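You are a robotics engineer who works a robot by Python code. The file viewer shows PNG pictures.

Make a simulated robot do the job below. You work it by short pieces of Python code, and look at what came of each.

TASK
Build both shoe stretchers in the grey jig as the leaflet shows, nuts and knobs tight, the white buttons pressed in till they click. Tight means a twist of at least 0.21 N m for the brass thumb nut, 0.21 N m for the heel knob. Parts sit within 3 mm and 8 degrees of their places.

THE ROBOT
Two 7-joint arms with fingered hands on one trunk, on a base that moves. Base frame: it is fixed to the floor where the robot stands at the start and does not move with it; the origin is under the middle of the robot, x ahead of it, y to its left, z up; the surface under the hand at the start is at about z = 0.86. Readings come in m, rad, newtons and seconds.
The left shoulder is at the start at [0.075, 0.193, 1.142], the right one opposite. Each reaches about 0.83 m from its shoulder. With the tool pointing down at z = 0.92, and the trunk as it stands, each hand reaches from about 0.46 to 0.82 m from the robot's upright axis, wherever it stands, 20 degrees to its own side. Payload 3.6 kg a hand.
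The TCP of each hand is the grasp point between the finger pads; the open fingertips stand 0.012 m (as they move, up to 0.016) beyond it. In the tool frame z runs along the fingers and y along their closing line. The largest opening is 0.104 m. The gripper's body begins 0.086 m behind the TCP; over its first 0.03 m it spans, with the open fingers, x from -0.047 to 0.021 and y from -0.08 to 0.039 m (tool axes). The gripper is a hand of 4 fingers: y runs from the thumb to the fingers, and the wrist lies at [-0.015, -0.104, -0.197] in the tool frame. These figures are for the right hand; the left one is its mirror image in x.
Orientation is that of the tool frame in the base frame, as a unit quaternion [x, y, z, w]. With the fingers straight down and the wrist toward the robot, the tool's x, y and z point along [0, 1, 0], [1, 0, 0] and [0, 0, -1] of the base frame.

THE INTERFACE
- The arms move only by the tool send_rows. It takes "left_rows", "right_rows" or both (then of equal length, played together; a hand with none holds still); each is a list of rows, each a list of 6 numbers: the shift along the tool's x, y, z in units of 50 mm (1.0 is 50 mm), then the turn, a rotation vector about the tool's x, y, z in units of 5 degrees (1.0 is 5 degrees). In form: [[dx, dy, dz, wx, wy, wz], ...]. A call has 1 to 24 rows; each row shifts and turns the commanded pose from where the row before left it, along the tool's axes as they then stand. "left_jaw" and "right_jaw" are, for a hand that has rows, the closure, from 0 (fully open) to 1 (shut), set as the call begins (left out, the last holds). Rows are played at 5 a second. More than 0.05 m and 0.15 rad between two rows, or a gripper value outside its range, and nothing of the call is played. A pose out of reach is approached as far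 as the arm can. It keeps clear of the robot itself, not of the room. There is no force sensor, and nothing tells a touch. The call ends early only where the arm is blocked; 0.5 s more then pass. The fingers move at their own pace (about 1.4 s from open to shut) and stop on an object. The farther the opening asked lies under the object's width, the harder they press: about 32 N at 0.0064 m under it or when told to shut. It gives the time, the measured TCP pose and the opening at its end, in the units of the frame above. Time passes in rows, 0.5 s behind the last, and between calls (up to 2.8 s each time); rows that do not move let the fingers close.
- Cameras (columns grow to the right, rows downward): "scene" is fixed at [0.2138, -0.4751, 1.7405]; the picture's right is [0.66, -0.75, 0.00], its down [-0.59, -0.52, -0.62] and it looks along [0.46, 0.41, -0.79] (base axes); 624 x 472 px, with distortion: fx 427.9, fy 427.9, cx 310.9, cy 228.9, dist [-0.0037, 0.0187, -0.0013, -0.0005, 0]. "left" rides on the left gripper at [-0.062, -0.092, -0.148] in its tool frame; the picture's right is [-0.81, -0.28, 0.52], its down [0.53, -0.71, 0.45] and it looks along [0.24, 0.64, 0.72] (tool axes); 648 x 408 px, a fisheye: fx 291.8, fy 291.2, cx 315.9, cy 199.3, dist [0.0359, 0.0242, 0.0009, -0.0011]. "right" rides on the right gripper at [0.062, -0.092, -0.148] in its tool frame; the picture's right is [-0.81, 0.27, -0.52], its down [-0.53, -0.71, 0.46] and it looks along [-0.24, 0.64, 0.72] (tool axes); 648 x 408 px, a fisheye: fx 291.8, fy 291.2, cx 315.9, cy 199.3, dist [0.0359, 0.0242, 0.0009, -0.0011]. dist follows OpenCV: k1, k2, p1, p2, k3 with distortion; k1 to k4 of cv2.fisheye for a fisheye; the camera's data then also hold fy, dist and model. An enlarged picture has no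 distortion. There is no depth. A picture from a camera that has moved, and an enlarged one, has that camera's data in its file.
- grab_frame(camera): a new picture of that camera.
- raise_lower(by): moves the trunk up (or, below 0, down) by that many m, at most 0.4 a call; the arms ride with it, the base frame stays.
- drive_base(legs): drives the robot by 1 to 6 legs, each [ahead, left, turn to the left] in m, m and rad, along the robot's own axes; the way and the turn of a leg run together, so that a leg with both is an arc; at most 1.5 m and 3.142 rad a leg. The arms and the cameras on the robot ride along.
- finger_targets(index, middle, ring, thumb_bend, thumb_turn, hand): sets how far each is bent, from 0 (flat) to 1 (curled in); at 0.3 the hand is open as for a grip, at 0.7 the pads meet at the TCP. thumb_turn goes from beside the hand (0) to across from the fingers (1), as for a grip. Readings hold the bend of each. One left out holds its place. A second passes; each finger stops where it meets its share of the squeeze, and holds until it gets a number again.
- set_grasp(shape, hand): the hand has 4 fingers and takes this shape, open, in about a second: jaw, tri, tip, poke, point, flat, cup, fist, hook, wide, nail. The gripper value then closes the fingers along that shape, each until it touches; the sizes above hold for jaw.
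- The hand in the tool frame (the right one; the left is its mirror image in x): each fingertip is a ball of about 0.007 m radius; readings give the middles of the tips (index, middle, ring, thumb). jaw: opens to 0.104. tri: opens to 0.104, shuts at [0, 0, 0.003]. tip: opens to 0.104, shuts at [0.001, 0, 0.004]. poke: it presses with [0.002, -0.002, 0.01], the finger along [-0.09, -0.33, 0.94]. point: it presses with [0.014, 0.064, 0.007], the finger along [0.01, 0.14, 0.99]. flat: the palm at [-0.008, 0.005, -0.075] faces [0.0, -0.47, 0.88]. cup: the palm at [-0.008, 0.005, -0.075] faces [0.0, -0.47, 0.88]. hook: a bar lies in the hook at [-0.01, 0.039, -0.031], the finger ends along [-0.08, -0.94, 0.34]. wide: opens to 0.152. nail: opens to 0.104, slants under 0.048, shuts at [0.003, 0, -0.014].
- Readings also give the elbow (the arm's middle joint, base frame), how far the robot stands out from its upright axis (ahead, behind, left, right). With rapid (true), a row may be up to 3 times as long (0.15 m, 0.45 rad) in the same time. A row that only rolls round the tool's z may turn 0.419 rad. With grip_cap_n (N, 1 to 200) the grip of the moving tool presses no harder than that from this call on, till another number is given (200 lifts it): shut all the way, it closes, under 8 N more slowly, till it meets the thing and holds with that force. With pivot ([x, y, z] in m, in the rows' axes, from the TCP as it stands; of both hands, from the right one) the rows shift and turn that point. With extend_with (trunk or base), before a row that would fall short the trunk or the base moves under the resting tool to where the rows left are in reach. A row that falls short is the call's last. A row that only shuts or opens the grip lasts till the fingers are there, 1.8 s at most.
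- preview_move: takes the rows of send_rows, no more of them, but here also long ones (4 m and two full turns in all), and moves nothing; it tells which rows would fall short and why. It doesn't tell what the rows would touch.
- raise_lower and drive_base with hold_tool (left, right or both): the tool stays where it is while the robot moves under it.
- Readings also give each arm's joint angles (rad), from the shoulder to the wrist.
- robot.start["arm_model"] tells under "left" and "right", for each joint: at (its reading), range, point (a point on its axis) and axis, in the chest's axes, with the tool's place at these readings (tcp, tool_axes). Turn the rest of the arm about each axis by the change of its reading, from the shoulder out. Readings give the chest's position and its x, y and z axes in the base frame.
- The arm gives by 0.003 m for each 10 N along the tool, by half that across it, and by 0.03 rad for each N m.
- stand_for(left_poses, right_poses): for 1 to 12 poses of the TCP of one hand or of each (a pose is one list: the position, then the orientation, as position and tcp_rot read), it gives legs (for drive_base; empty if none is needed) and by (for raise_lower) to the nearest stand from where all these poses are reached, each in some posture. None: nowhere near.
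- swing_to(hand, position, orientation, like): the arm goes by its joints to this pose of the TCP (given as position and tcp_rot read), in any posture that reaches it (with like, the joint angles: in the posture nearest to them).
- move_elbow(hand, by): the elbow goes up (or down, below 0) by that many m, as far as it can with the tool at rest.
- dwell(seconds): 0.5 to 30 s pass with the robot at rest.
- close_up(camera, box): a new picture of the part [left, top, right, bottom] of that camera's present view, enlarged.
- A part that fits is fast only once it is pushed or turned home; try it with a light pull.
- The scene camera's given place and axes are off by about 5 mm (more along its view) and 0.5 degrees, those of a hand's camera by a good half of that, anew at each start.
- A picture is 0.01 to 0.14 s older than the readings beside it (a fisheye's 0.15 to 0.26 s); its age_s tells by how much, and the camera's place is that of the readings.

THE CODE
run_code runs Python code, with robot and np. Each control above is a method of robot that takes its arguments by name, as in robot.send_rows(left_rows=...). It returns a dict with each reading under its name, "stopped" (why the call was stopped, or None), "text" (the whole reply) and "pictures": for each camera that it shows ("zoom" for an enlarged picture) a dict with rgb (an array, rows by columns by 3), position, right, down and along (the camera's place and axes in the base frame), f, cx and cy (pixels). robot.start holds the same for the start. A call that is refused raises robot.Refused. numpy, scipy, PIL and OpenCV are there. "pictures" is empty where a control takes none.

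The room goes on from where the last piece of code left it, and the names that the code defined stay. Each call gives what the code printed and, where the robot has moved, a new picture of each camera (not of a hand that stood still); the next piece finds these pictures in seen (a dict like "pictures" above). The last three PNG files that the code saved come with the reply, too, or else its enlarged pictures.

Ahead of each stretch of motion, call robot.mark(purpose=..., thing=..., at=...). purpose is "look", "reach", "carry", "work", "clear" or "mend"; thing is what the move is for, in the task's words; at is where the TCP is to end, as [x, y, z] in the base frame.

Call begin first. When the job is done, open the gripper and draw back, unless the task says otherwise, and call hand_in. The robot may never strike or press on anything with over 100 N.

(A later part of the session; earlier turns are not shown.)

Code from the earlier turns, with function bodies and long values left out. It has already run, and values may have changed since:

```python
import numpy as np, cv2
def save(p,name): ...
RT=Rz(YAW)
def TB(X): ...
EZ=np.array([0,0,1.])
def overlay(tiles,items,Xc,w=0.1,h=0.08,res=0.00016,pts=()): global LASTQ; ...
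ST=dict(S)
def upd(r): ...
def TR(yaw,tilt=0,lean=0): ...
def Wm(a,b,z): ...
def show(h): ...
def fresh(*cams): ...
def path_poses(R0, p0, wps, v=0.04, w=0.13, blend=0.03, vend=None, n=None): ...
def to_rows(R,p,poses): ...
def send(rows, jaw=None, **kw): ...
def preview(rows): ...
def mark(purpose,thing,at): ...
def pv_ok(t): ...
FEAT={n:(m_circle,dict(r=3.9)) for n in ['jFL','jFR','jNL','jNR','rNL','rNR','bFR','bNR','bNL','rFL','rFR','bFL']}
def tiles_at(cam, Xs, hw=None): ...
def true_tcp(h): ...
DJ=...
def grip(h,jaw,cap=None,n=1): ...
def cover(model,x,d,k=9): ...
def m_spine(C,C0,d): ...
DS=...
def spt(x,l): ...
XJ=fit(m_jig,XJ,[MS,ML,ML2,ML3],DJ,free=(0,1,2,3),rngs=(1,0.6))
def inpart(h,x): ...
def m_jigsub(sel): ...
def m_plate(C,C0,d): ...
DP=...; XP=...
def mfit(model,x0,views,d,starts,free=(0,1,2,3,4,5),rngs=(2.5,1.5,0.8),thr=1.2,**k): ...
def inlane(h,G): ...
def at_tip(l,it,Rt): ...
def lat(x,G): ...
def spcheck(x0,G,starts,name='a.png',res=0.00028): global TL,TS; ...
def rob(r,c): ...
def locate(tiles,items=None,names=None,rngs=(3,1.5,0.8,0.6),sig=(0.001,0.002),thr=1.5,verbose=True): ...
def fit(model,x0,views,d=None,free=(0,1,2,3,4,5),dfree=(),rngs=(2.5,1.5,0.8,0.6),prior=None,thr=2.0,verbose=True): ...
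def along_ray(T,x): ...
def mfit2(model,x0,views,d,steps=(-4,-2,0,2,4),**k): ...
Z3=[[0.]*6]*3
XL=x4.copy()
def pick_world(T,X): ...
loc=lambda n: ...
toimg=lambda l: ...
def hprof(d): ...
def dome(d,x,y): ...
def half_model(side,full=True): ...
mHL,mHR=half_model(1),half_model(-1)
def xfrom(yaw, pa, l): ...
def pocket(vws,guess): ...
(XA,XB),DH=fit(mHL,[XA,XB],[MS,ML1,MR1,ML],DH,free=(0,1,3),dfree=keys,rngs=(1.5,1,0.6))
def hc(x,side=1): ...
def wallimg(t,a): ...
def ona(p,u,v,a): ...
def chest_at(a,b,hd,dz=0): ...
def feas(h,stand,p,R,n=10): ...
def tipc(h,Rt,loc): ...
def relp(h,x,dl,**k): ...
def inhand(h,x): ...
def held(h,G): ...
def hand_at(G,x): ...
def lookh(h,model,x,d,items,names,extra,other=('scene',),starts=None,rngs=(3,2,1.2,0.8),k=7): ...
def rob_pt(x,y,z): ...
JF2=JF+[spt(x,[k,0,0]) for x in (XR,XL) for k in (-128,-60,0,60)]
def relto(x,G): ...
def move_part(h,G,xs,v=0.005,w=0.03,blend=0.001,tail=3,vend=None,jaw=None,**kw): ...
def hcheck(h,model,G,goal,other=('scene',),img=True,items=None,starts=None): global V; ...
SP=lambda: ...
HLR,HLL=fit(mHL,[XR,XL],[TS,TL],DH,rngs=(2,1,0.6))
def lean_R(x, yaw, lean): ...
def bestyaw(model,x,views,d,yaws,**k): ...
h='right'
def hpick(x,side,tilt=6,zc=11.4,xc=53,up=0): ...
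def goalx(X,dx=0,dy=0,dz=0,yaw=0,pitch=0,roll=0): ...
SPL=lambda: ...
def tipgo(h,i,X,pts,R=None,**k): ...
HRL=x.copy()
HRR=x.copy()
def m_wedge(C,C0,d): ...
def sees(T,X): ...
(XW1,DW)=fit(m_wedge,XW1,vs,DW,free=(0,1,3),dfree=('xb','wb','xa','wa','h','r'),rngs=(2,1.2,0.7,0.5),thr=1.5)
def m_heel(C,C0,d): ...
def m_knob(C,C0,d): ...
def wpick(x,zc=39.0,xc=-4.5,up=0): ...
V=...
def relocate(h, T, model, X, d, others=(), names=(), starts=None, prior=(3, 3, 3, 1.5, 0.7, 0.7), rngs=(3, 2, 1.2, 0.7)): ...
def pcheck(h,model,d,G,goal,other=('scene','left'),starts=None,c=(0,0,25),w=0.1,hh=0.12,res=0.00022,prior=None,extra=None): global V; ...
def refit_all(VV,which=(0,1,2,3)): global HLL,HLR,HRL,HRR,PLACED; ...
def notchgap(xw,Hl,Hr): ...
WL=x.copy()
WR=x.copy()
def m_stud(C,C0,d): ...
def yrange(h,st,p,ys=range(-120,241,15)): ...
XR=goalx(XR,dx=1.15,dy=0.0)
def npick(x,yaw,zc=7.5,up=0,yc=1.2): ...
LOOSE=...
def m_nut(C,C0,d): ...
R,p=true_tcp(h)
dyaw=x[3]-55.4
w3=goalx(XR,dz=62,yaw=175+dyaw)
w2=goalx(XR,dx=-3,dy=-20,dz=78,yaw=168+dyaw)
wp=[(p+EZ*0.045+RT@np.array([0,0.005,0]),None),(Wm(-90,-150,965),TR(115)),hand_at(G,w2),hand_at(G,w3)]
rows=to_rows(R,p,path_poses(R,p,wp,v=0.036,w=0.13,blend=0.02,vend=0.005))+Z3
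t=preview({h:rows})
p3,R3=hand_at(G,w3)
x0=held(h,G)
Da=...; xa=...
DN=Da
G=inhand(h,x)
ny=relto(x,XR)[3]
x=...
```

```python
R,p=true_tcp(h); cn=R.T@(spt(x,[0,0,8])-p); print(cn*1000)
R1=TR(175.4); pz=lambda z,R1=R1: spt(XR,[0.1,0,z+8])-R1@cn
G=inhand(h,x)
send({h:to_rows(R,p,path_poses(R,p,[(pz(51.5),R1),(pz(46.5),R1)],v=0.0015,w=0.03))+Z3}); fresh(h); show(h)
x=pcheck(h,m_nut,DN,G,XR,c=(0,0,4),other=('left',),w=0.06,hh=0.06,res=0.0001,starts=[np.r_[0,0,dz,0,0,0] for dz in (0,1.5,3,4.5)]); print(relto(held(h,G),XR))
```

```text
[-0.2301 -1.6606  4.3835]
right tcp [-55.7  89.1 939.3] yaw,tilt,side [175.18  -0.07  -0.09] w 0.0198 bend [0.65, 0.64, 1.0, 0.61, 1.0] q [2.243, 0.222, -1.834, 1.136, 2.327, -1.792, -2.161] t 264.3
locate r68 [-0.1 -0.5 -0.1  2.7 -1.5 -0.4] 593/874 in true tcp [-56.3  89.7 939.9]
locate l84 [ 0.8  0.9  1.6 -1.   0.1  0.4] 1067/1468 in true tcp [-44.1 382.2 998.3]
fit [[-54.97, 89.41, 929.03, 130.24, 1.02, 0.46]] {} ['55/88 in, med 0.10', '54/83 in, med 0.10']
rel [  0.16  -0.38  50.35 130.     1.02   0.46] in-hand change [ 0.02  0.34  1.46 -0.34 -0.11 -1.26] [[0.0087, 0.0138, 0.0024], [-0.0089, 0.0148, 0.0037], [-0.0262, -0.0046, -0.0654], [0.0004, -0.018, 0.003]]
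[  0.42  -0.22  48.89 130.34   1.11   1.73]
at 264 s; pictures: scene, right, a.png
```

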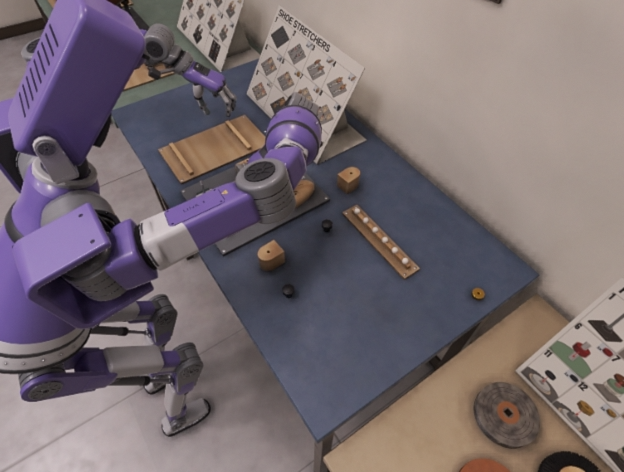

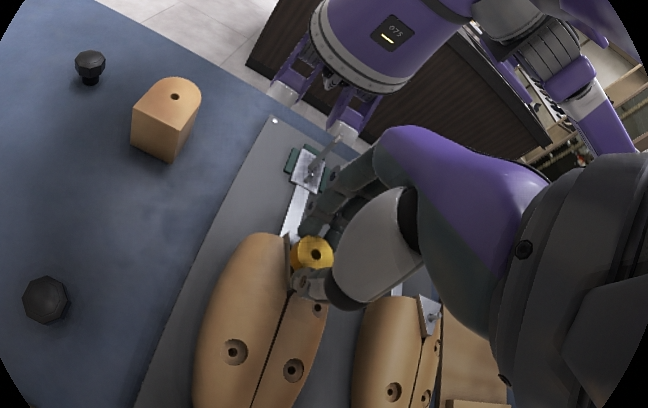

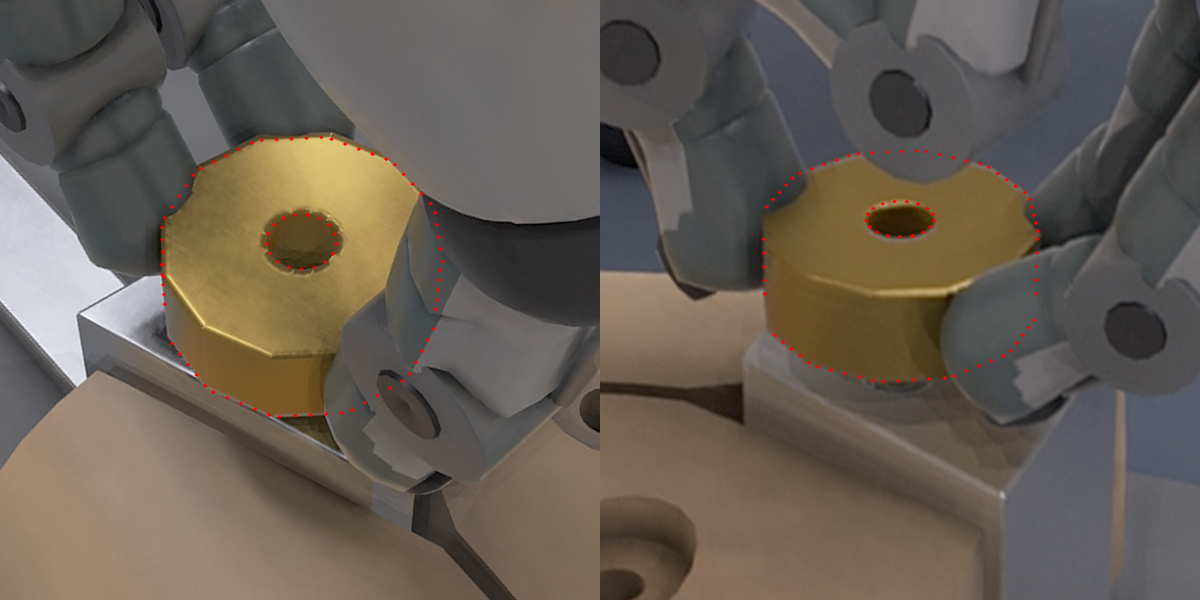

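```python
G=inhand(h,x); R,p=true_tcp(h); cn=R.T@(spt(XR,[0.1,-0.1,58])-p); print(cn*1000)
mark('work','brass thumb nut',p)
def twist(h,deg,cn,step=15,tail=3,**kw):
    n=int(np.ceil(abs(deg)/step)); prof=np.ones(n)
    if n>3: prof=np.r_[0.45,0.85,np.ones(n-2),0.5]
    prof=prof/prof.sum()*deg/5
    rows=[[0,0,0,0,0,float(v)] for v in prof]+[[0.]*6]*tail
    r=upd(robot.send_rows(**{h+'_rows':rows},pivot=[float(cn[0]),float(cn[1]),0.0],**kw)); 
    if r['stopped']: print(r['text'][:500])
    fresh(h); show(h); return not r['stopped']
twist(h,240,cn)
x=pcheck(h,m_nut,DN,G,XR,c=(0,0,4),other=('left',),w=0.06,hh=0.06,res=0.0001,starts=[np.r_[0,0,dz,dy,0,0] for dz in (0,-1.5,1.5) for dy in (0,10,20)]); print(relto(held(h,G),XR))
```

```text
[-0.0463 -1.2736  3.2642]
right tcp [-54.7  88.1 938.5] yaw,tilt,side [-64.82   0.04   0.46] w 0.019 bend [0.65, 0.65, 1.0, 0.62, 1.0] q [2.468, 0.157, -1.991, 1.77, 1.56, -1.728, 2.646] t 268.9
locate r69 [ 0.4 -1.   0.1 -0.9 -1.4  1.2] 662/1101 in true tcp [-54.   89.4 938.9]
locate l85 [0.6 1.5 1.8 1.5 1.2 0.5] 936/1485 in true tcp [-44.  382.7 998. ]
fit [[-54.96, 90.38, 928.35, -109.49, -0.24, 0.65]] {} ['65/88 in, med 0.12', '25/83 in, med 0.27']
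rel [   0.18    0.59   49.67 -109.73   -0.24    0.65] in-hand change [ 0.62 -0.5   0.37  0.4  -1.89 -0.35] [[0.0087, 0.0138, 0.0024], [-0.01, 0.0137, 0.0028], [-0.0262, -0.0046, -0.0654], [-0.0019, -0.0191, 0.0029]]
[   0.87    1.01   49.32 -110.1     1.66    0.99]
at 269 s; pictures: scene, right, a.png
```

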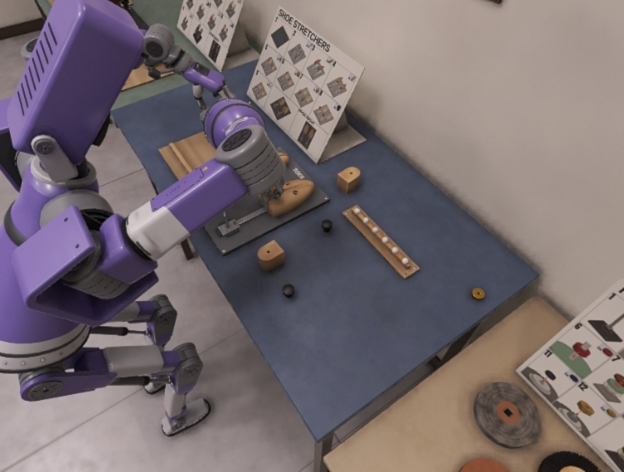

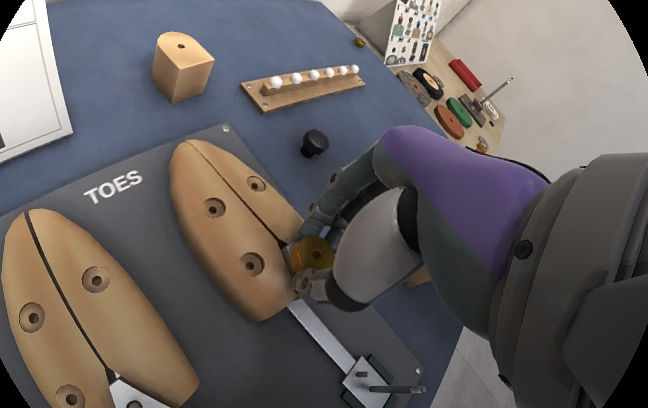

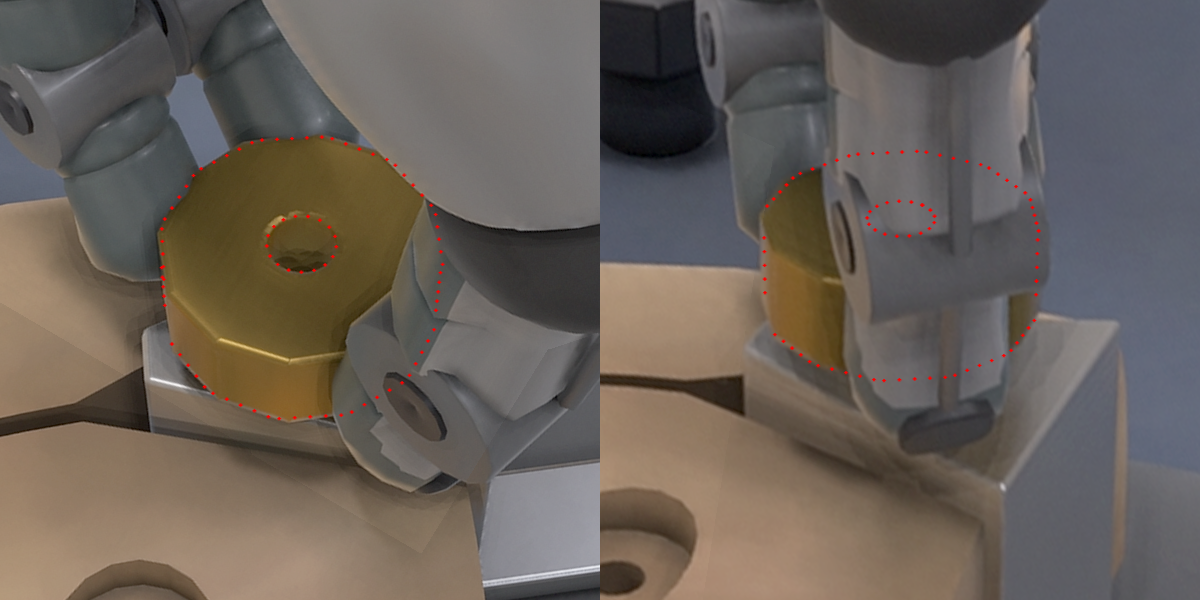

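```python
def unwind(h,deg,cn,jaw=0.65,dz=0,tail=3,step=21):
    n=int(np.ceil(abs(deg)/step)); prof=np.r_[0.4,0.85,np.ones(n-2),0.5]; prof=prof/prof.sum()*deg/5
    rows=[[0,0,-dz/50,0,0,0]]+[[0,0,0,0,0,-float(v)] for v in prof]+[[0.]*6]*tail
    t=robot.preview_move(**{h+'_rows':rows})['text']
    if not pv_ok(t): print(t); raise RuntimeError('short')
    r=upd(robot.send_rows(**{h+'_rows':rows,h+'_jaw':jaw},pivot=[float(cn[0]),float(cn[1]),0.0]))
    if r['stopped']: print(r['text'][:500])
    fresh(h); show(h); return not r['stopped']
xn=x.copy()
grip(h,0.65)
unwind(h,270,cn,dz=1.5)
G=inhand(h,xn)
x=pcheck(h,m_nut,DN,G,XR,c=(0,0,4),other=('left',),w=0.07,hh=0.06,res=0.0001,prior=[3,3,3,5,1,1],starts=[np.r_[0,0,dz,dy,0,0] for dz in (0,-1.5,1.5) for dy in (0,10,20)]); print(inpart(h,np.r_[x[:3],205,0,0]))
```

```text
right tcp [-55.8  89.4 936.2] yaw,tilt,side [-64.69  -0.     0.  ] w 0.0372 bend [0.56, 0.56, 0.95, 0.56, 1.0] q [2.463, 0.157, -1.993, 1.77, 1.56, -1.73, 2.642] t 270.4
[[0.0082, 0.0248, 0.0043], [-0.0088, 0.0242, 0.003], [-0.025, -0.007, -0.0559], [-0.0002, -0.0259, 0.0033]]
right tcp [-56.4  89.2 938.9] yaw,tilt,side [-154.73   -0.09   -0.07] w 0.0372 bend [0.56, 0.56, 0.95, 0.56, 1.0] q [2.213, 0.117, -1.813, 1.124, 2.115, -1.97, -2.564] t 274.4
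locate r71 [-0.1 -1.6  1.1 -0.   0.2 -0.8] 504/785 in true tcp [-57.4  89.1 938. ]
locate l86 [0.5 1.5 2.1 1.2 1.6 0.7] 939/1488 in true tcp [-43.6 382.5 997.7]
fit [[-55.23, 90.05, 928.51, -103.97, -1.41, 0.07]] {} ['63/83 in, med 0.19', '67/88 in, med 0.12']
rel [  -0.09    0.26   49.83 -104.21   -1.41    0.07] in-hand change [-1.33  0.75  0.23  5.51 -1.14 -0.54] [[0.0082, 0.0248, 0.0043], [-0.0088, 0.0242, 0.003], [-0.0247, -0.0063, -0.0556], [-0.0002, -0.0259, 0.0033]]
[[ 27.2   8.3   5.2]
 [ 26.7  -8.7   6.5]
 [ -3.7 -24.8  65.1]
 [-23.5  -0.4   6.2]]
at 274 s; pictures: scene, right, a.png
```

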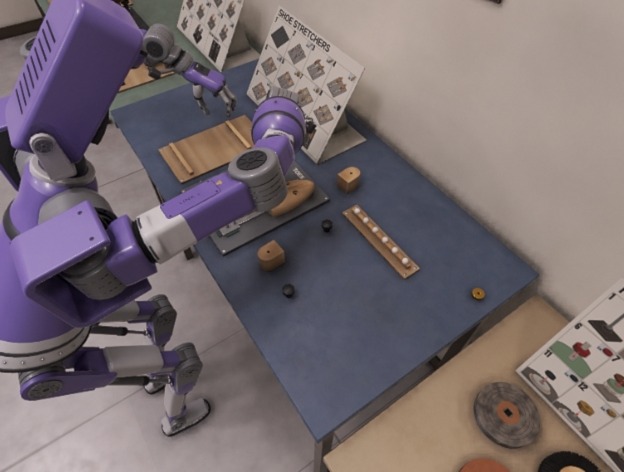

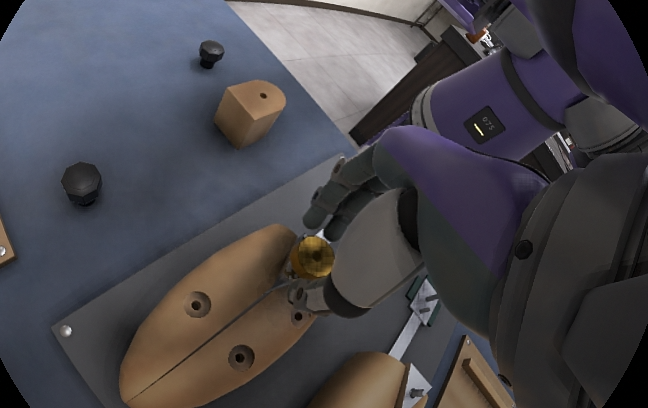

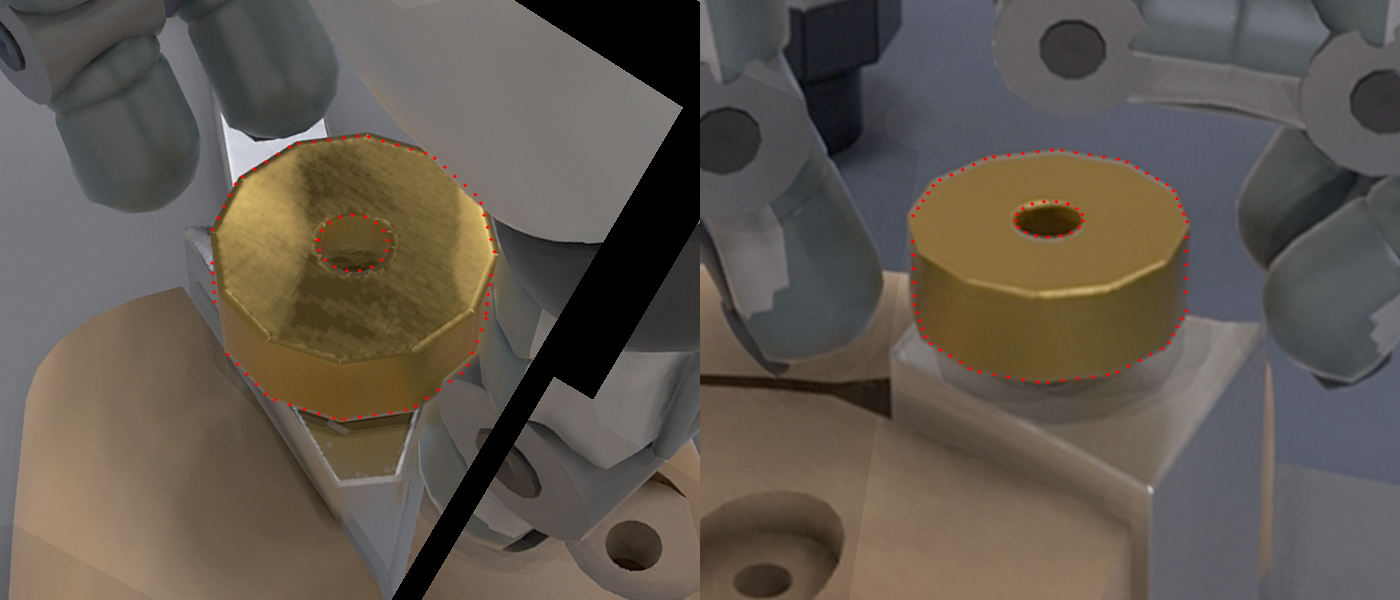

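```python
def ax_in_tool(h,X,z=58): R,p=true_tcp(h); return R.T@(spt(X,[0,0,z])-p)
def gapfit(V,x,W_):
    w=fit(m_wedge,W_,V,DW,free=(0,1,2,3),rngs=(1.2,0.7,0.5),thr=1.2,verbose=False); print('wedge',relto(w,XR if abs(W_[1]-XR[1])<20 else XL),'nut over wedge',round(x[2]-w[2]-DW['h'],2))
gapfit(V,x,WR)
R,p=true_tcp(h); d=R.T@(spt(x,[0,0,7.6])-p)-np.array([0,-0.0015,0.0036]); print(d*1000)
send({h:[[float(v) for v in np.r_[d/0.05,0,0,0]]]}); 
grip(h,1.0,cap=15,n=2)
G=inhand(h,x); cn=np.array([0,-0.0015,0])
twist(h,280,cn)
x=pcheck(h,m_nut,DN,G,XR,c=(0,0,4),other=('left','scene'),w=0.06,hh=0.06,res=0.0001,prior=[3,3,3,5,1,1],starts=[np.r_[0,0,dz,dy,0,0] for dz in (0,-1.5,1.5) for dy in (0,10,20)]); gapfit(V,x,WR)
```

```text
wedge [ 0.49 -0.29  0.09 -3.59  0.08 -0.01] nut over wedge 4.31
[-0.0564 -1.0167 -1.6845]
right tcp [-55.1  88.9 940.7] yaw,tilt,side [-154.73   -0.16    0.02] w 0.0202 bend [0.64, 0.63, 1.0, 0.61, 1.0] q [2.215, 0.113, -1.81, 1.117, 2.115, -1.976, -2.564] t 277.2
[[0.0089, 0.015, 0.0045], [-0.0086, 0.0167, 0.0029], [-0.0244, -0.0051, -0.0655], [0.0, -0.0189, 0.0025]]
right tcp [-53.7  89.6 941.3] yaw,tilt,side [-74.68  -0.12  -0.11] w 0.0185 bend [0.65, 0.63, 1.0, 0.62, 1.0] q [2.484, 0.108, -2.023, 1.674, 1.681, -1.747, 2.733] t 282.0
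locate r73 [-0.4 -0.4  0.7 -0.5 -1.1  0.4] 659/1014 in true tcp [-53.5  89.3 940.3]
locate l87 [ 1.   0.6  1.3 -1.3 -1.   1.6] 1061/1491 in true tcp [-43.9 382.2 998.5]
fit [[-54.9, 89.61, 927.58, -19.0, -0.79, -0.56]] {} ['63/83 in, med 0.12', '31/83 in, med 0.31', '34/88 in, med 0.42']
rel [  0.24  -0.18  48.9  -19.24  -0.79  -0.56] in-hand change [-0.29 -0.14 -0.09  4.9   0.48 -0.24] [[0.01, 0.0143, 0.0043], [-0.0086, 0.0167, 0.0029], [-0.0248, -0.0039, -0.0659], [0.0002, -0.0179, 0.0031]]
wedge [ 0.45 -0.56 -0.25 -3.39  0.08 -0.01] nut over wedge 3.72
at 282 s; pictures: scene, right, a.png
```

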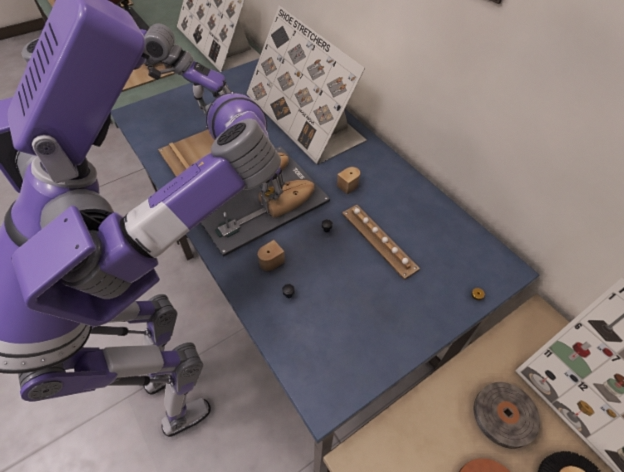

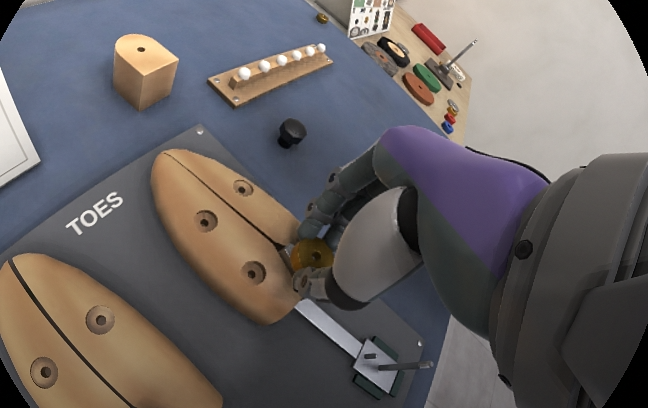

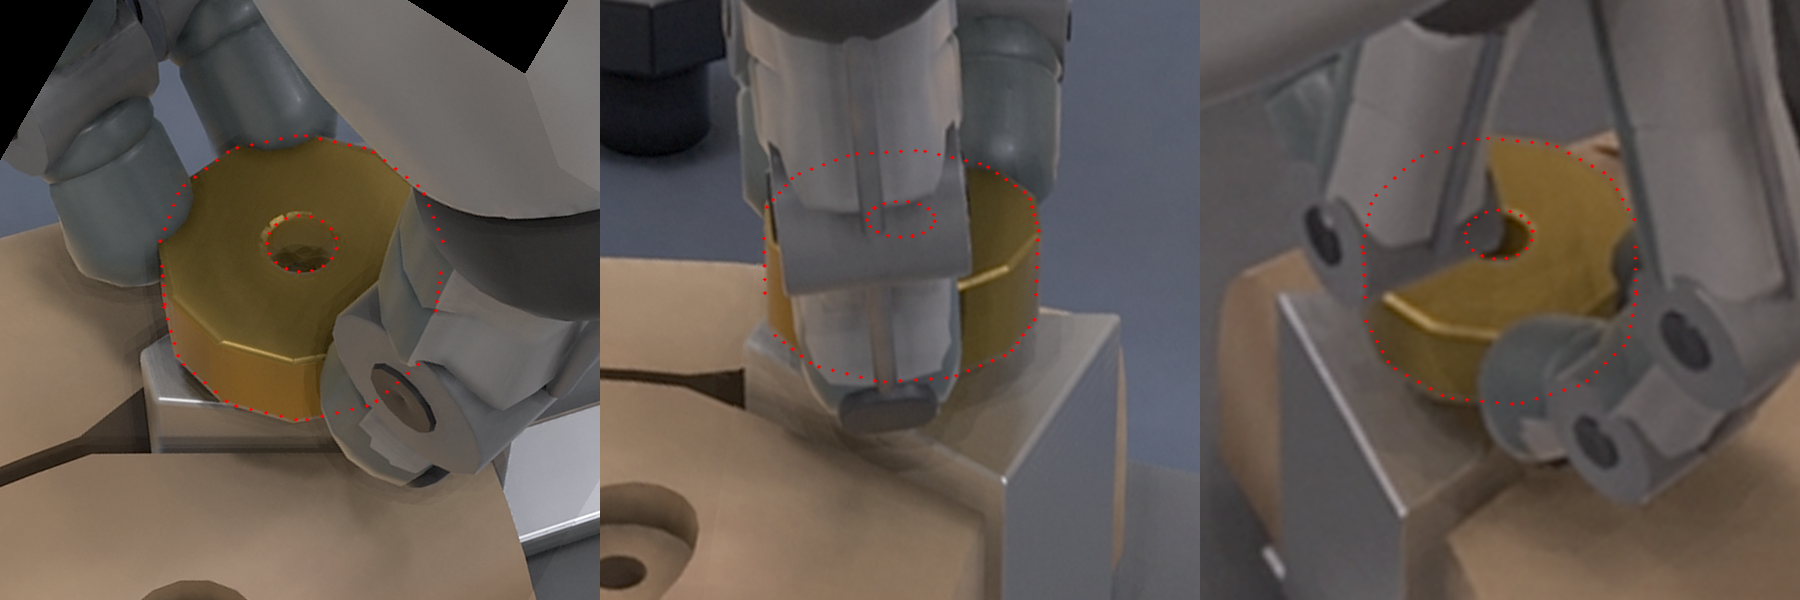

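```python
def hyaw(h): R,_=true_tcp(h); y=RT.T@R[:,1]; return np.degrees(np.arctan2(y[1],y[0]))
def nutlook(h,x,X,W_,other=('left',),model=None,d=None,per=30,c=(0,0,4)):
    G=inhand(h,x)
    y=pcheck(h,model or m_nut,d or DN,G,X,c=c,other=other,w=0.07,hh=0.06,res=0.00012,prior=[3,3,3,5,0.7,0.7],starts=[np.r_[0,0,dz,dy,0,0] for dz in (0,-1) for dy in (0,per/3,-per/3)])
    if W_ is not None: gapfit(V,y,W_)
    return y
def regrip(h,x,X,cap=15,zc=7.8,yc=-1.5):
    R,p=true_tcp(h); c=np.r_[TB(spt(x,[0,0,zc]))]; d=R.T@(spt(x,[0,0,zc])-p)-np.array([0,yc/1000,0.0036]); print('corr',np.round(d*1000,1))
    rows=[[float(v) for v in np.r_[d/0.05,0,0,0]]] if np.linalg.norm(d)>0.0008 else []
    if rows: 
        send({h:rows+[[0.]*6]*5},{h:1.0},grip_cap_n=cap); fresh(h); show(h); print(ST[h+'_fingertips'])
    else: grip(h,1.0,cap=cap,n=2)
def openback(h,deg,cn,jaw=0.65,step=21):
    n=int(np.ceil(abs(deg)/step)); prof=np.r_[0.4,0.85,np.ones(n-2),0.5]; prof=prof/prof.sum()*deg/5
    rows=[[0.]*6]*2+[[0,0,0,0,0,-float(v)] for v in prof]+Z3
    r=upd(robot.send_rows(**{h+'_rows':rows,h+'_jaw':jaw},pivot=[float(cn[0]),float(cn[1]),0.0]))
    if r['stopped']: print(r['text'][:500])
    fresh(h); show(h); return not r['stopped']
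assert openback(h,270,cn)
x=nutlook(h,x,XR,WR)
regrip(h,x,XR,zc=7.4)
assert twist(h,270,cn,tail=0)
x=x+[0,0,-0.75,0,0,0]
assert openback(h,270,cn)
x=nutlook(h,x,XR,WR)
```

```text
right tcp [-55.6  89.8 940.9] yaw,tilt,side [-164.47    0.16   -0.  ] w 0.0357 bend [0.56, 0.56, 0.95, 0.56, 1.0] q [2.197, 0.143, -1.763, 1.094, 2.155, -1.963, -2.419] t 287.6
locate r74 [ 1.6  0.5 -0.2  3.  -1.4 -2.1] 527/799 in true tcp [-56.3  90.6 941.6]
locate l88 [ 0.9  0.6  1.4 -1.4 -0.8  1.6] 1051/1470 in true tcp [-44.1 382.4 998.5]
fit [[-54.99, 89.35, 927.67, -22.81, -0.97, -0.77]] {} ['63/83 in, med 0.16', '71/83 in, med 0.07']
rel [  0.14  -0.44  48.99 -23.05  -0.97  -0.77] in-hand change [ 0.89 -0.97 -0.73 -4.03 -0.18 -0.2 ] [[0.0088, 0.0251, 0.0041], [-0.0098, 0.0254, 0.0039], [-0.0252, -0.0067, -0.0547], [-0.0002, -0.0256, 0.0033]]
wedge [ 0.24  0.05  0.64 -3.23  0.08 -0.01] nut over wedge 2.92
corr [1.4 0.6 2.9]
right tcp [-55.3  88.5 938.9] yaw,tilt,side [-164.47    0.16   -0.  ] w 0.0183 bend [0.64, 0.62, 0.99, 0.62, 1.0] q [2.192, 0.147, -1.765, 1.1, 2.15, -1.96, -2.419] t 289.3
[[0.0089, 0.0153, 0.0035], [-0.009, 0.0165, 0.0041], [-0.0256, -0.0071, -0.0619], [-0.0006, -0.0173, 0.0037]]
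right tcp [-54.1  88.9 937.5] yaw,tilt,side [-74.22   0.     0.34] w 0.0172 bend [0.64, 0.64, 1.0, 0.62, 1.0] q [2.44, 0.129, -1.983, 1.686, 1.63, -1.784, 2.744] t 293.5
right tcp [-56.7  87.9 937.1] yaw,tilt,side [-164.47    0.16   -0.16] w 0.0346 bend [0.56, 0.56, 0.95, 0.57, 1.0] q [2.189, 0.155, -1.747, 1.112, 2.14, -1.965, -2.41] t 298.7
locate r77 [ 0.9  0.1  0.1  2.9  2.4 -0.1] 513/771 in true tcp [-57.   88.5 937. ]
locate l89 [ 1.   0.4  1.4 -1.2 -0.8  1.8] 1045/1476 in true tcp [-44.  382.1 998.7]
fit [[-54.97, 89.42, 926.94, -19.06, -0.87, -0.9]] {} ['60/83 in, med 0.17', '75/83 in, med 0.09']
rel [  0.16  -0.37  48.26 -19.3   -0.87  -0.9 ] in-hand change [ 1.23 -0.11 -0.73  3.72 -0.16  0.01] [[0.0088, 0.0252, 0.0037], [-0.0081, 0.0254, 0.0041], [-0.0252, -0.0067, -0.0549], [-0.0002, -0.0271, 0.0031]]
wedge [ 0.47 -0.17  0.52 -3.27  0.08 -0.01] nut over wedge 2.31
at 299 s; pictures: scene, right, a.png
```

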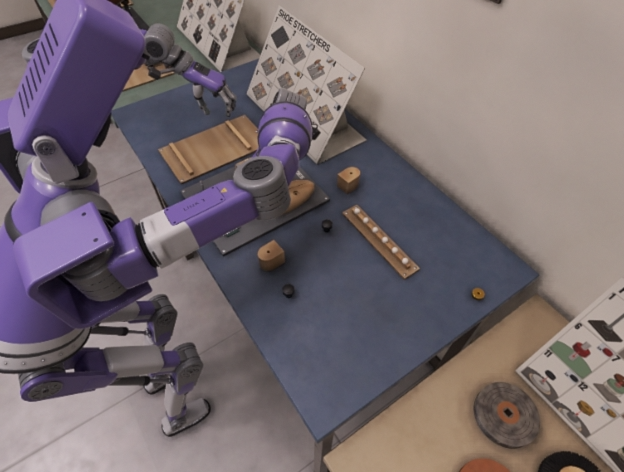

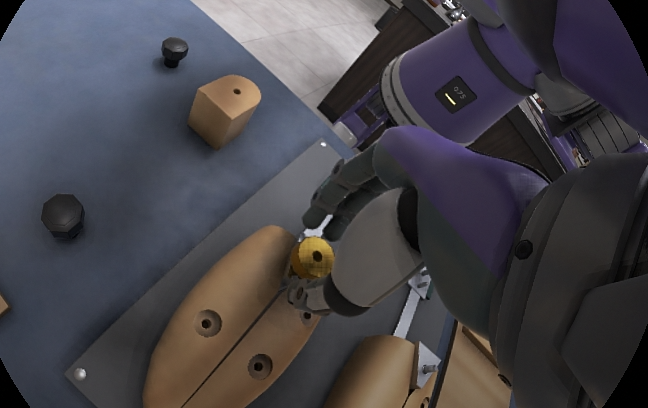

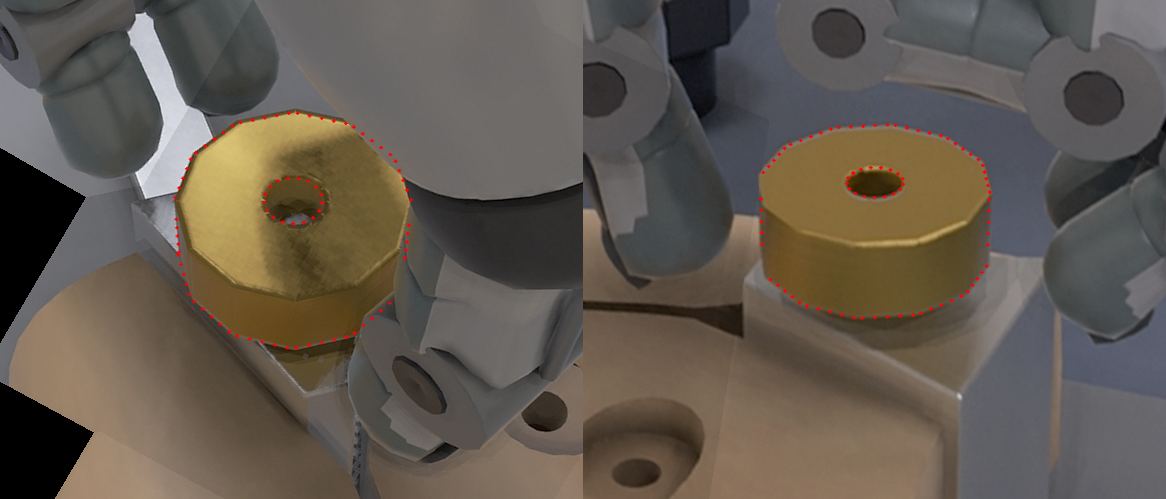

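```python
def cycle(h,x,X,W_,cap=15,deg=270,zc=7.6,**k):
    regrip(h,x,X,zc=zc,cap=cap)
    assert twist(h,deg,cn,tail=0,step=18); print(ST[h+'_fingertips'])
    x=x+[0,0,-deg/360,0,0,0]
    assert openback(h,deg,cn)
    return nutlook(h,x,X,W_,**k)
for i in range(3):
    z0=x[2]; x=cycle(h,x,XR,None)
    if z0-x[2]<0.45: break
```

```text
corr [-0.5 -0.7 -1.2]
right tcp [-55.4  87.7 938.7] yaw,tilt,side [-164.47    0.16   -0.  ] w 0.0186 bend [0.63, 0.64, 1.0, 0.62, 1.0] q [2.189, 0.148, -1.747, 1.101, 2.14, -1.969, -2.414] t 300.4
[[0.0089, 0.0158, 0.0038], [-0.0101, 0.0159, 0.0037], [-0.0246, -0.0067, -0.0621], [-0.0005, -0.0184, 0.0032]]
right tcp [-53.6  90.1 937.8] yaw,tilt,side [-74.34   0.12   0.23] w 0.0178 bend [0.65, 0.64, 1.0, 0.62, 1.0] q [2.398, 0.136, -1.95, 1.677, 1.599, -1.817, 2.747] t 304.2
[[0.0088, 0.0143, 0.004], [-0.0089, 0.0147, 0.0033], [-0.0265, -0.0048, -0.066], [-0.0021, -0.0186, 0.0038]]
right tcp [-55.6  90.7 939.9] yaw,tilt,side [-164.47    0.08    0.08] w 0.036 bend [0.56, 0.56, 0.95, 0.57, 1.0] q [2.197, 0.143, -1.766, 1.1, 2.155, -1.96, -2.417] t 309.1
locate r80 [-2.  -1.9  1.3 -2.4  6.5 -3.8] 514/789 in true tcp [-56.6  89.4 938.4]
locate l90 [0.7 1.3 2.3 0.7 1.5 1. ] 1002/1456 in true tcp [-43.6 382.4 997.6]
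fit [[-55.04, 89.41, 926.2, -14.64, -0.7, -1.2]] {} ['67/83 in, med 0.15', '66/88 in, med 0.13']
rel [  0.09  -0.37  47.52 -14.88  -0.7   -1.2 ] in-hand change [ 0.75  1.74  0.61  4.51 -0.15 -0.6 ] [[0.0088, 0.0254, 0.0046], [-0.0087, 0.0251, 0.0037], [-0.0249, -0.007, -0.0565], [0.0003, -0.0259, 0.0036]]
corr [ 0.2 -0.   1. ]
right tcp [-55.2  89.9 937.2] yaw,tilt,side [-164.47    0.08    0.08] w 0.0198 bend [0.63, 0.64, 0.98, 0.61, 1.0] q [2.192, 0.143, -1.768, 1.1, 2.152, -1.958, -2.417] t 310.8
[[0.0091, 0.016, 0.0037], [-0.009, 0.0151, 0.0049], [-0.0248, -0.007, -0.0601], [-0.0002, -0.0182, 0.0038]]
right tcp [-55.3  88.2 935.3] yaw,tilt,side [-73.77   0.12   0.34] w 0.0185 bend [0.65, 0.66, 1.0, 0.62, 1.0] q [2.456, 0.12, -2.007, 1.686, 1.644, -1.758, 2.738] t 314.5
[[0.0084, 0.0149, 0.0034], [-0.01, 0.0128, 0.0031], [-0.0251, -0.0037, -0.0661], [-0.0017, -0.0194, 0.0033]]
right tcp [-55.3  89.5 936.6] yaw,tilt,side [-164.47    0.16    0.16] w 0.0366 bend [0.57, 0.56, 0.95, 0.57, 1.0] q [2.178, 0.145, -1.751, 1.096, 2.136, -1.963, -2.416] t 319.5
locate r83 [-0.4  0.3 -0.6 -0.7  4.1 -3.6] 511/783 in true tcp [-55.8  89.9 938.2]
locate l91 [ 1.   0.5  1.7 -1.6 -0.6  1.9] 1021/1453 in true tcp [-43.9 382.2 998.2]
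fit [[-54.83, 89.69, 925.59, -7.4, -0.47, -0.75]] {} ['73/88 in, med 0.11', '67/88 in, med 0.15']
rel [ 0.3  -0.1  46.91 -7.64 -0.47 -0.75] in-hand change [-0.09 -0.43 -0.31  7.22 -0.09  0.26] [[0.008, 0.0244, 0.0041], [-0.0085, 0.0267, 0.0039], [-0.0249, -0.0068, -0.0561], [0.0003, -0.027, 0.0022]]
corr [0.4 0.6 1.4]
right tcp [-56.4  89.3 936.8] yaw,tilt,side [-164.47    0.08    0.24] w 0.0202 bend [0.64, 0.65, 0.98, 0.59, 1.0] q [2.176, 0.15, -1.752, 1.107, 2.135, -1.96, -2.41] t 321.2
[[0.0077, 0.0139, 0.0041], [-0.0091, 0.0139, 0.0042], [-0.0254, -0.0074, -0.0584], [-0.0003, -0.0216, 0.0026]]
right tcp [-56.1  87.1 935.6] yaw,tilt,side [-74.45   0.23  -0.35] w 0.0167 bend [0.65, 0.67, 1.0, 0.62, 1.0] q [2.419, 0.138, -1.955, 1.684, 1.62, -1.817, 2.744] t 325.1
[[0.0096, 0.0132, 0.0029], [-0.0085, 0.0115, 0.0037], [-0.0246, -0.0043, -0.0659], [-0.0062, -0.0189, 0.0028]]
right tcp [-55.8  88.8 936.6] yaw,tilt,side [-164.47    0.16   -0.  ] w 0.0364 bend [0.57, 0.56, 0.95, 0.56, 1.0] q [2.19, 0.148, -1.761, 1.103, 2.147, -1.96, -2.417] t 330.1
locate r86 [ 0.8  0.1  0.8  2.7  2.3 -2.5] 498/766 in true tcp [-56.1  88.4 936.2]
locate l92 [ 0.9  0.7  1.8 -0.7  0.   1.2] 956/1464 in true tcp [-43.8 382.2 998.3]
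fit [[-54.81, 89.75, 925.05, 3.08, -0.59, -1.12]] {} ['61/83 in, med 0.17', '76/88 in, med 0.12']
rel [ 0.32 -0.04 46.37  2.84 -0.59 -1.12] in-hand change [ 1.58 -0.49 -0.01 10.34 -0.45 -0.41] [[0.009, 0.0251, 0.0036], [-0.0092, 0.025, 0.0041], [-0.0245, -0.007, -0.0563], [0.0, -0.0259, 0.0026]]
at 330 s; pictures: scene, a.png
```

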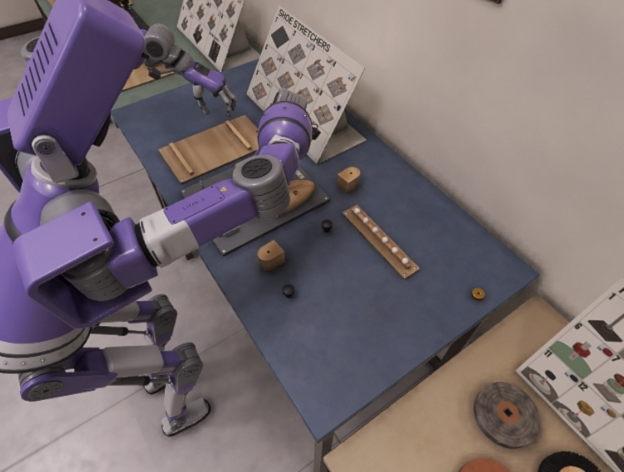

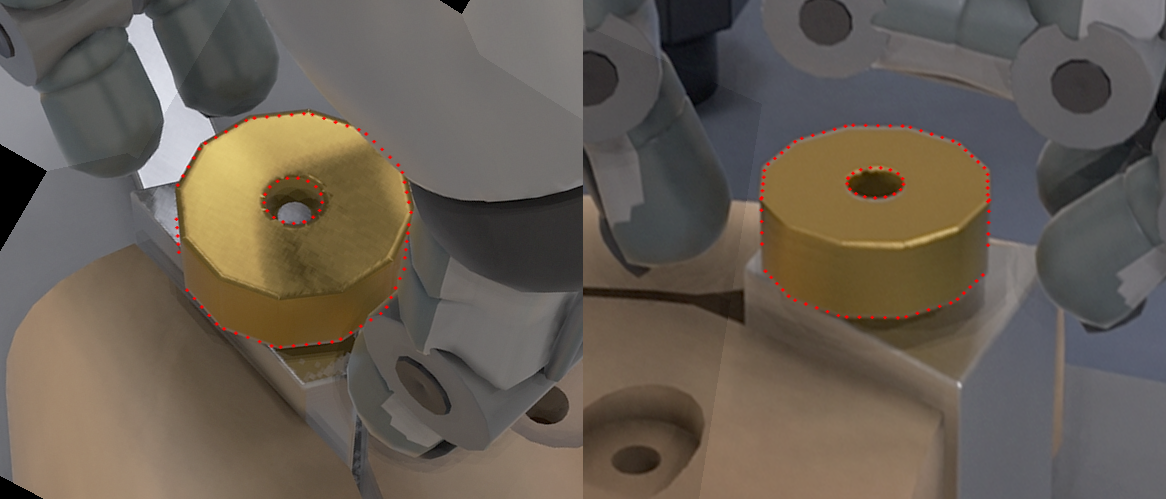

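```python
regrip(h,x,XR,zc=8.0,cap=200)
def nutyaw(h,x,X,other=('left',),model=None,d=None,per=30,c=(0,0,4),guess=0):
    x=x+[0,0,0,guess,0,0]; G=inhand(h,x); global V
    fresh(h,*other); pts=list(cover(model or m_nut,x,d or DN,4)); V=[]
    for cam in (h,)+tuple(other):
        T=tiles_at(cam,pts+([] if cam=='scene' else list(JF2)))
        if T and cam!='scene': locate(T,SP(),[n for n in FEAT if n[0] in 'jr'],rngs=(4,2.5,1.5,0.8,0.6),verbose=False)
        if T: V.append(T)
    y=mfit(model or m_nut,x,V,d or DN,[np.r_[0,0,0,dy,0,0] for dy in (0,per/4,-per/4,per/2)],free=(0,1,2,3),rngs=(2,1.2,0.7,0.5),thr=1.2,prior=[3,3,3,8,1,1])
    print('rel',relto(y,X),'hand yaw %.1f'%hyaw(h),ST[h+'_fingertips'])
    save(np.hstack([overlay(v,[(model or m_nut,y,d or DN)],spt(y,c),0.07,0.06,0.00012) for v in V]),'a.png'); return y
x=nutyaw(h,x,XR)
twist(h,20,cn,step=7); x=nutyaw(h,x,XR,guess=-10)
twist(h,20,cn,step=7); x=nutyaw(h,x,XR,guess=-10)
```

```text
corr [-1.2 -0.  -0.5]
right tcp [-55.3  89.1 936.1] yaw,tilt,side [-164.55   -0.      0.  ] w 0.0185 bend [0.64, 0.64, 0.99, 0.62, 1.0] q [2.192, 0.145, -1.759, 1.101, 2.149, -1.96, -2.414] t 331.8
[[0.0089, 0.0151, 0.0031], [-0.0101, 0.0151, 0.004], [-0.0248, -0.0068, -0.061], [-0.0003, -0.0174, 0.0026]]
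fit [[-54.88, 89.85, 924.93, 4.64, -0.59, -1.12]] {} ['52/83 in, med 0.22', '57/88 in, med 0.14']
rel [ 0.25  0.06 46.25  4.4  -0.59 -1.12] hand yaw -164.5 [[0.0089, 0.0151, 0.0031], [-0.0101, 0.0151, 0.004], [-0.0248, -0.0068, -0.061], [-0.0003, -0.0174, 0.0026]]
right tcp [-55.9  87.  936.8] yaw,tilt,side [176.01   0.2    0.28] w 0.0157 bend [0.65, 0.66, 1.0, 0.62, 1.0] q [2.171, 0.225, -1.74, 1.122, 2.236, -1.841, -2.142] t 333.1
fit [[-55.36, 89.99, 924.8, 2.62, -0.59, -1.12]] {} ['52/88 in, med 0.21', '49/88 in, med 0.18']
rel [-0.22  0.2  46.12  2.38 -0.59 -1.12] hand yaw 176.3 [[0.0079, 0.0139, 0.0031], [-0.016, 0.0127, 0.0027], [-0.025, -0.0055, -0.0651], [-0.0069, -0.0163, 0.0013]]
right tcp [-52.9  92.7 937.9] yaw,tilt,side [155.48  -0.1   -0.21] w 0.0129 bend [0.64, 0.73, 1.0, 0.63, 1.0] q [2.187, 0.332, -1.731, 1.216, 2.314, -1.651, -1.845] t 334.4
fit [[-55.33, 91.14, 924.13, 3.08, -0.59, -1.12]] {} ['34/83 in, med 0.26', '34/88 in, med 0.30']
rel [-0.19  1.35 45.45  2.84 -0.59 -1.12] hand yaw 155.8 [[0.0028, 0.0156, 0.0029], [-0.0088, 0.0002, -0.0007], [-0.025, -0.0055, -0.0651], [-0.003, -0.0132, 0.0014]]
at 334 s; pictures: scene, right, a.png
```

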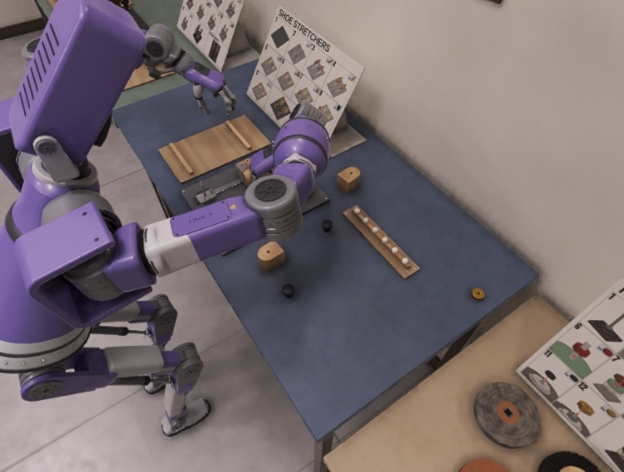

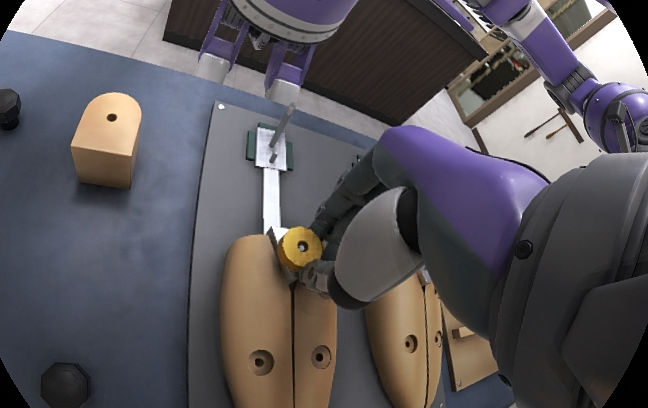

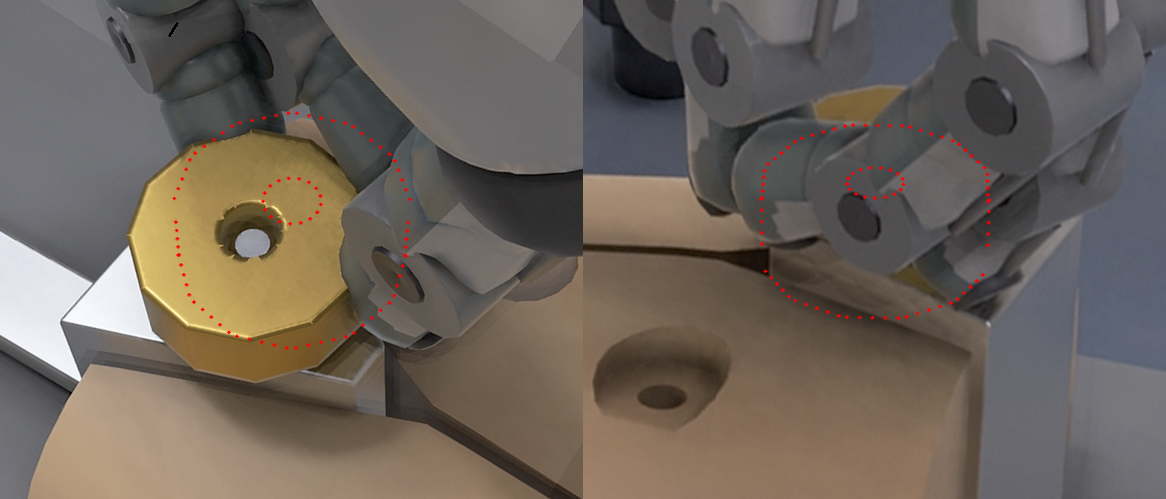

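```python
fresh('right','left','scene')
pts=JF2+[spt(XR,[a,b,20]) for a in (-140,-100,-10,30,80,130) for b in (-30,30)]
V=[tiles_at(c,pts) for c in ('right','left','scene')]
SPl=lambda: [(m_plate,XP,DP),(m_spine,XL,DS),(m_jigsub(('R3','R5','R1','L1','L5','L4')),XJ,DJ),(mHL,HLL,DH),(mHR,HRL,DH),(m_wedge,WL,DW)]+LOOSE()
for T in V[:2]: locate(T,SPl(),[n for n in FEAT if n[0] in 'jr'],rngs=(4,2.5,1.5,0.8,0.6))
st=[np.r_[0,dy,dz,0,0,r] for dy in (0,-3) for dz,r in ((0,0),(1.5,4),(3,8))]
ys=mfit(m_spine,XR,V,DS,st); print(relto(ys,XR))
y1=mfit(mHL,HLR,V,DH,st); print(relto(y1,XR)); y2=mfit(mHR,HRR,V,DH,st); print(relto(y2,XR))
save(np.vstack([overlay(v,[(m_spine,ys,DS),(mHL,y1,DH),(mHR,y2,DH)],spt(XR,[-10,0,20]),0.32,0.16,0.0003) for v in V]),'a.png')
```

```text
locate r89 [ 0.5  0.   0.2  3.4 -1.6 -2.4] 341/432 in true tcp [-53.2  92.4 937.8]
locate l95 [ 1.4  0.5  1.4  0.  -2.   1.6] 870/1435 in true tcp [-43.3 382.8 998.2]
fit [[-56.16, 89.07, 880.83, 0.07, -0.41, 5.66]] {} ['123/327 in, med 0.10', '99/327 in, med 0.44', '50/327 in, med 0.41']
[-1.03 -0.72  2.15 -0.17 -0.41  5.66]
fit [[-56.97, 89.75, 881.08, -0.53, -0.1, 5.99]] {} ['95/192 in, med 0.14', '127/178 in, med 0.13', '21/214 in, med 0.70']
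[-1.83 -0.03  2.41 -0.77 -0.1   5.99]
fit [[-56.24, 88.55, 880.84, 0.63, -0.42, 5.97]] {} ['93/112 in, med 0.08', '66/158 in, med 0.18', '19/176 in, med 0.62']
[-1.11 -1.23  2.16  0.39 -0.42  5.97]
at 334 s; pictures: a.png
```

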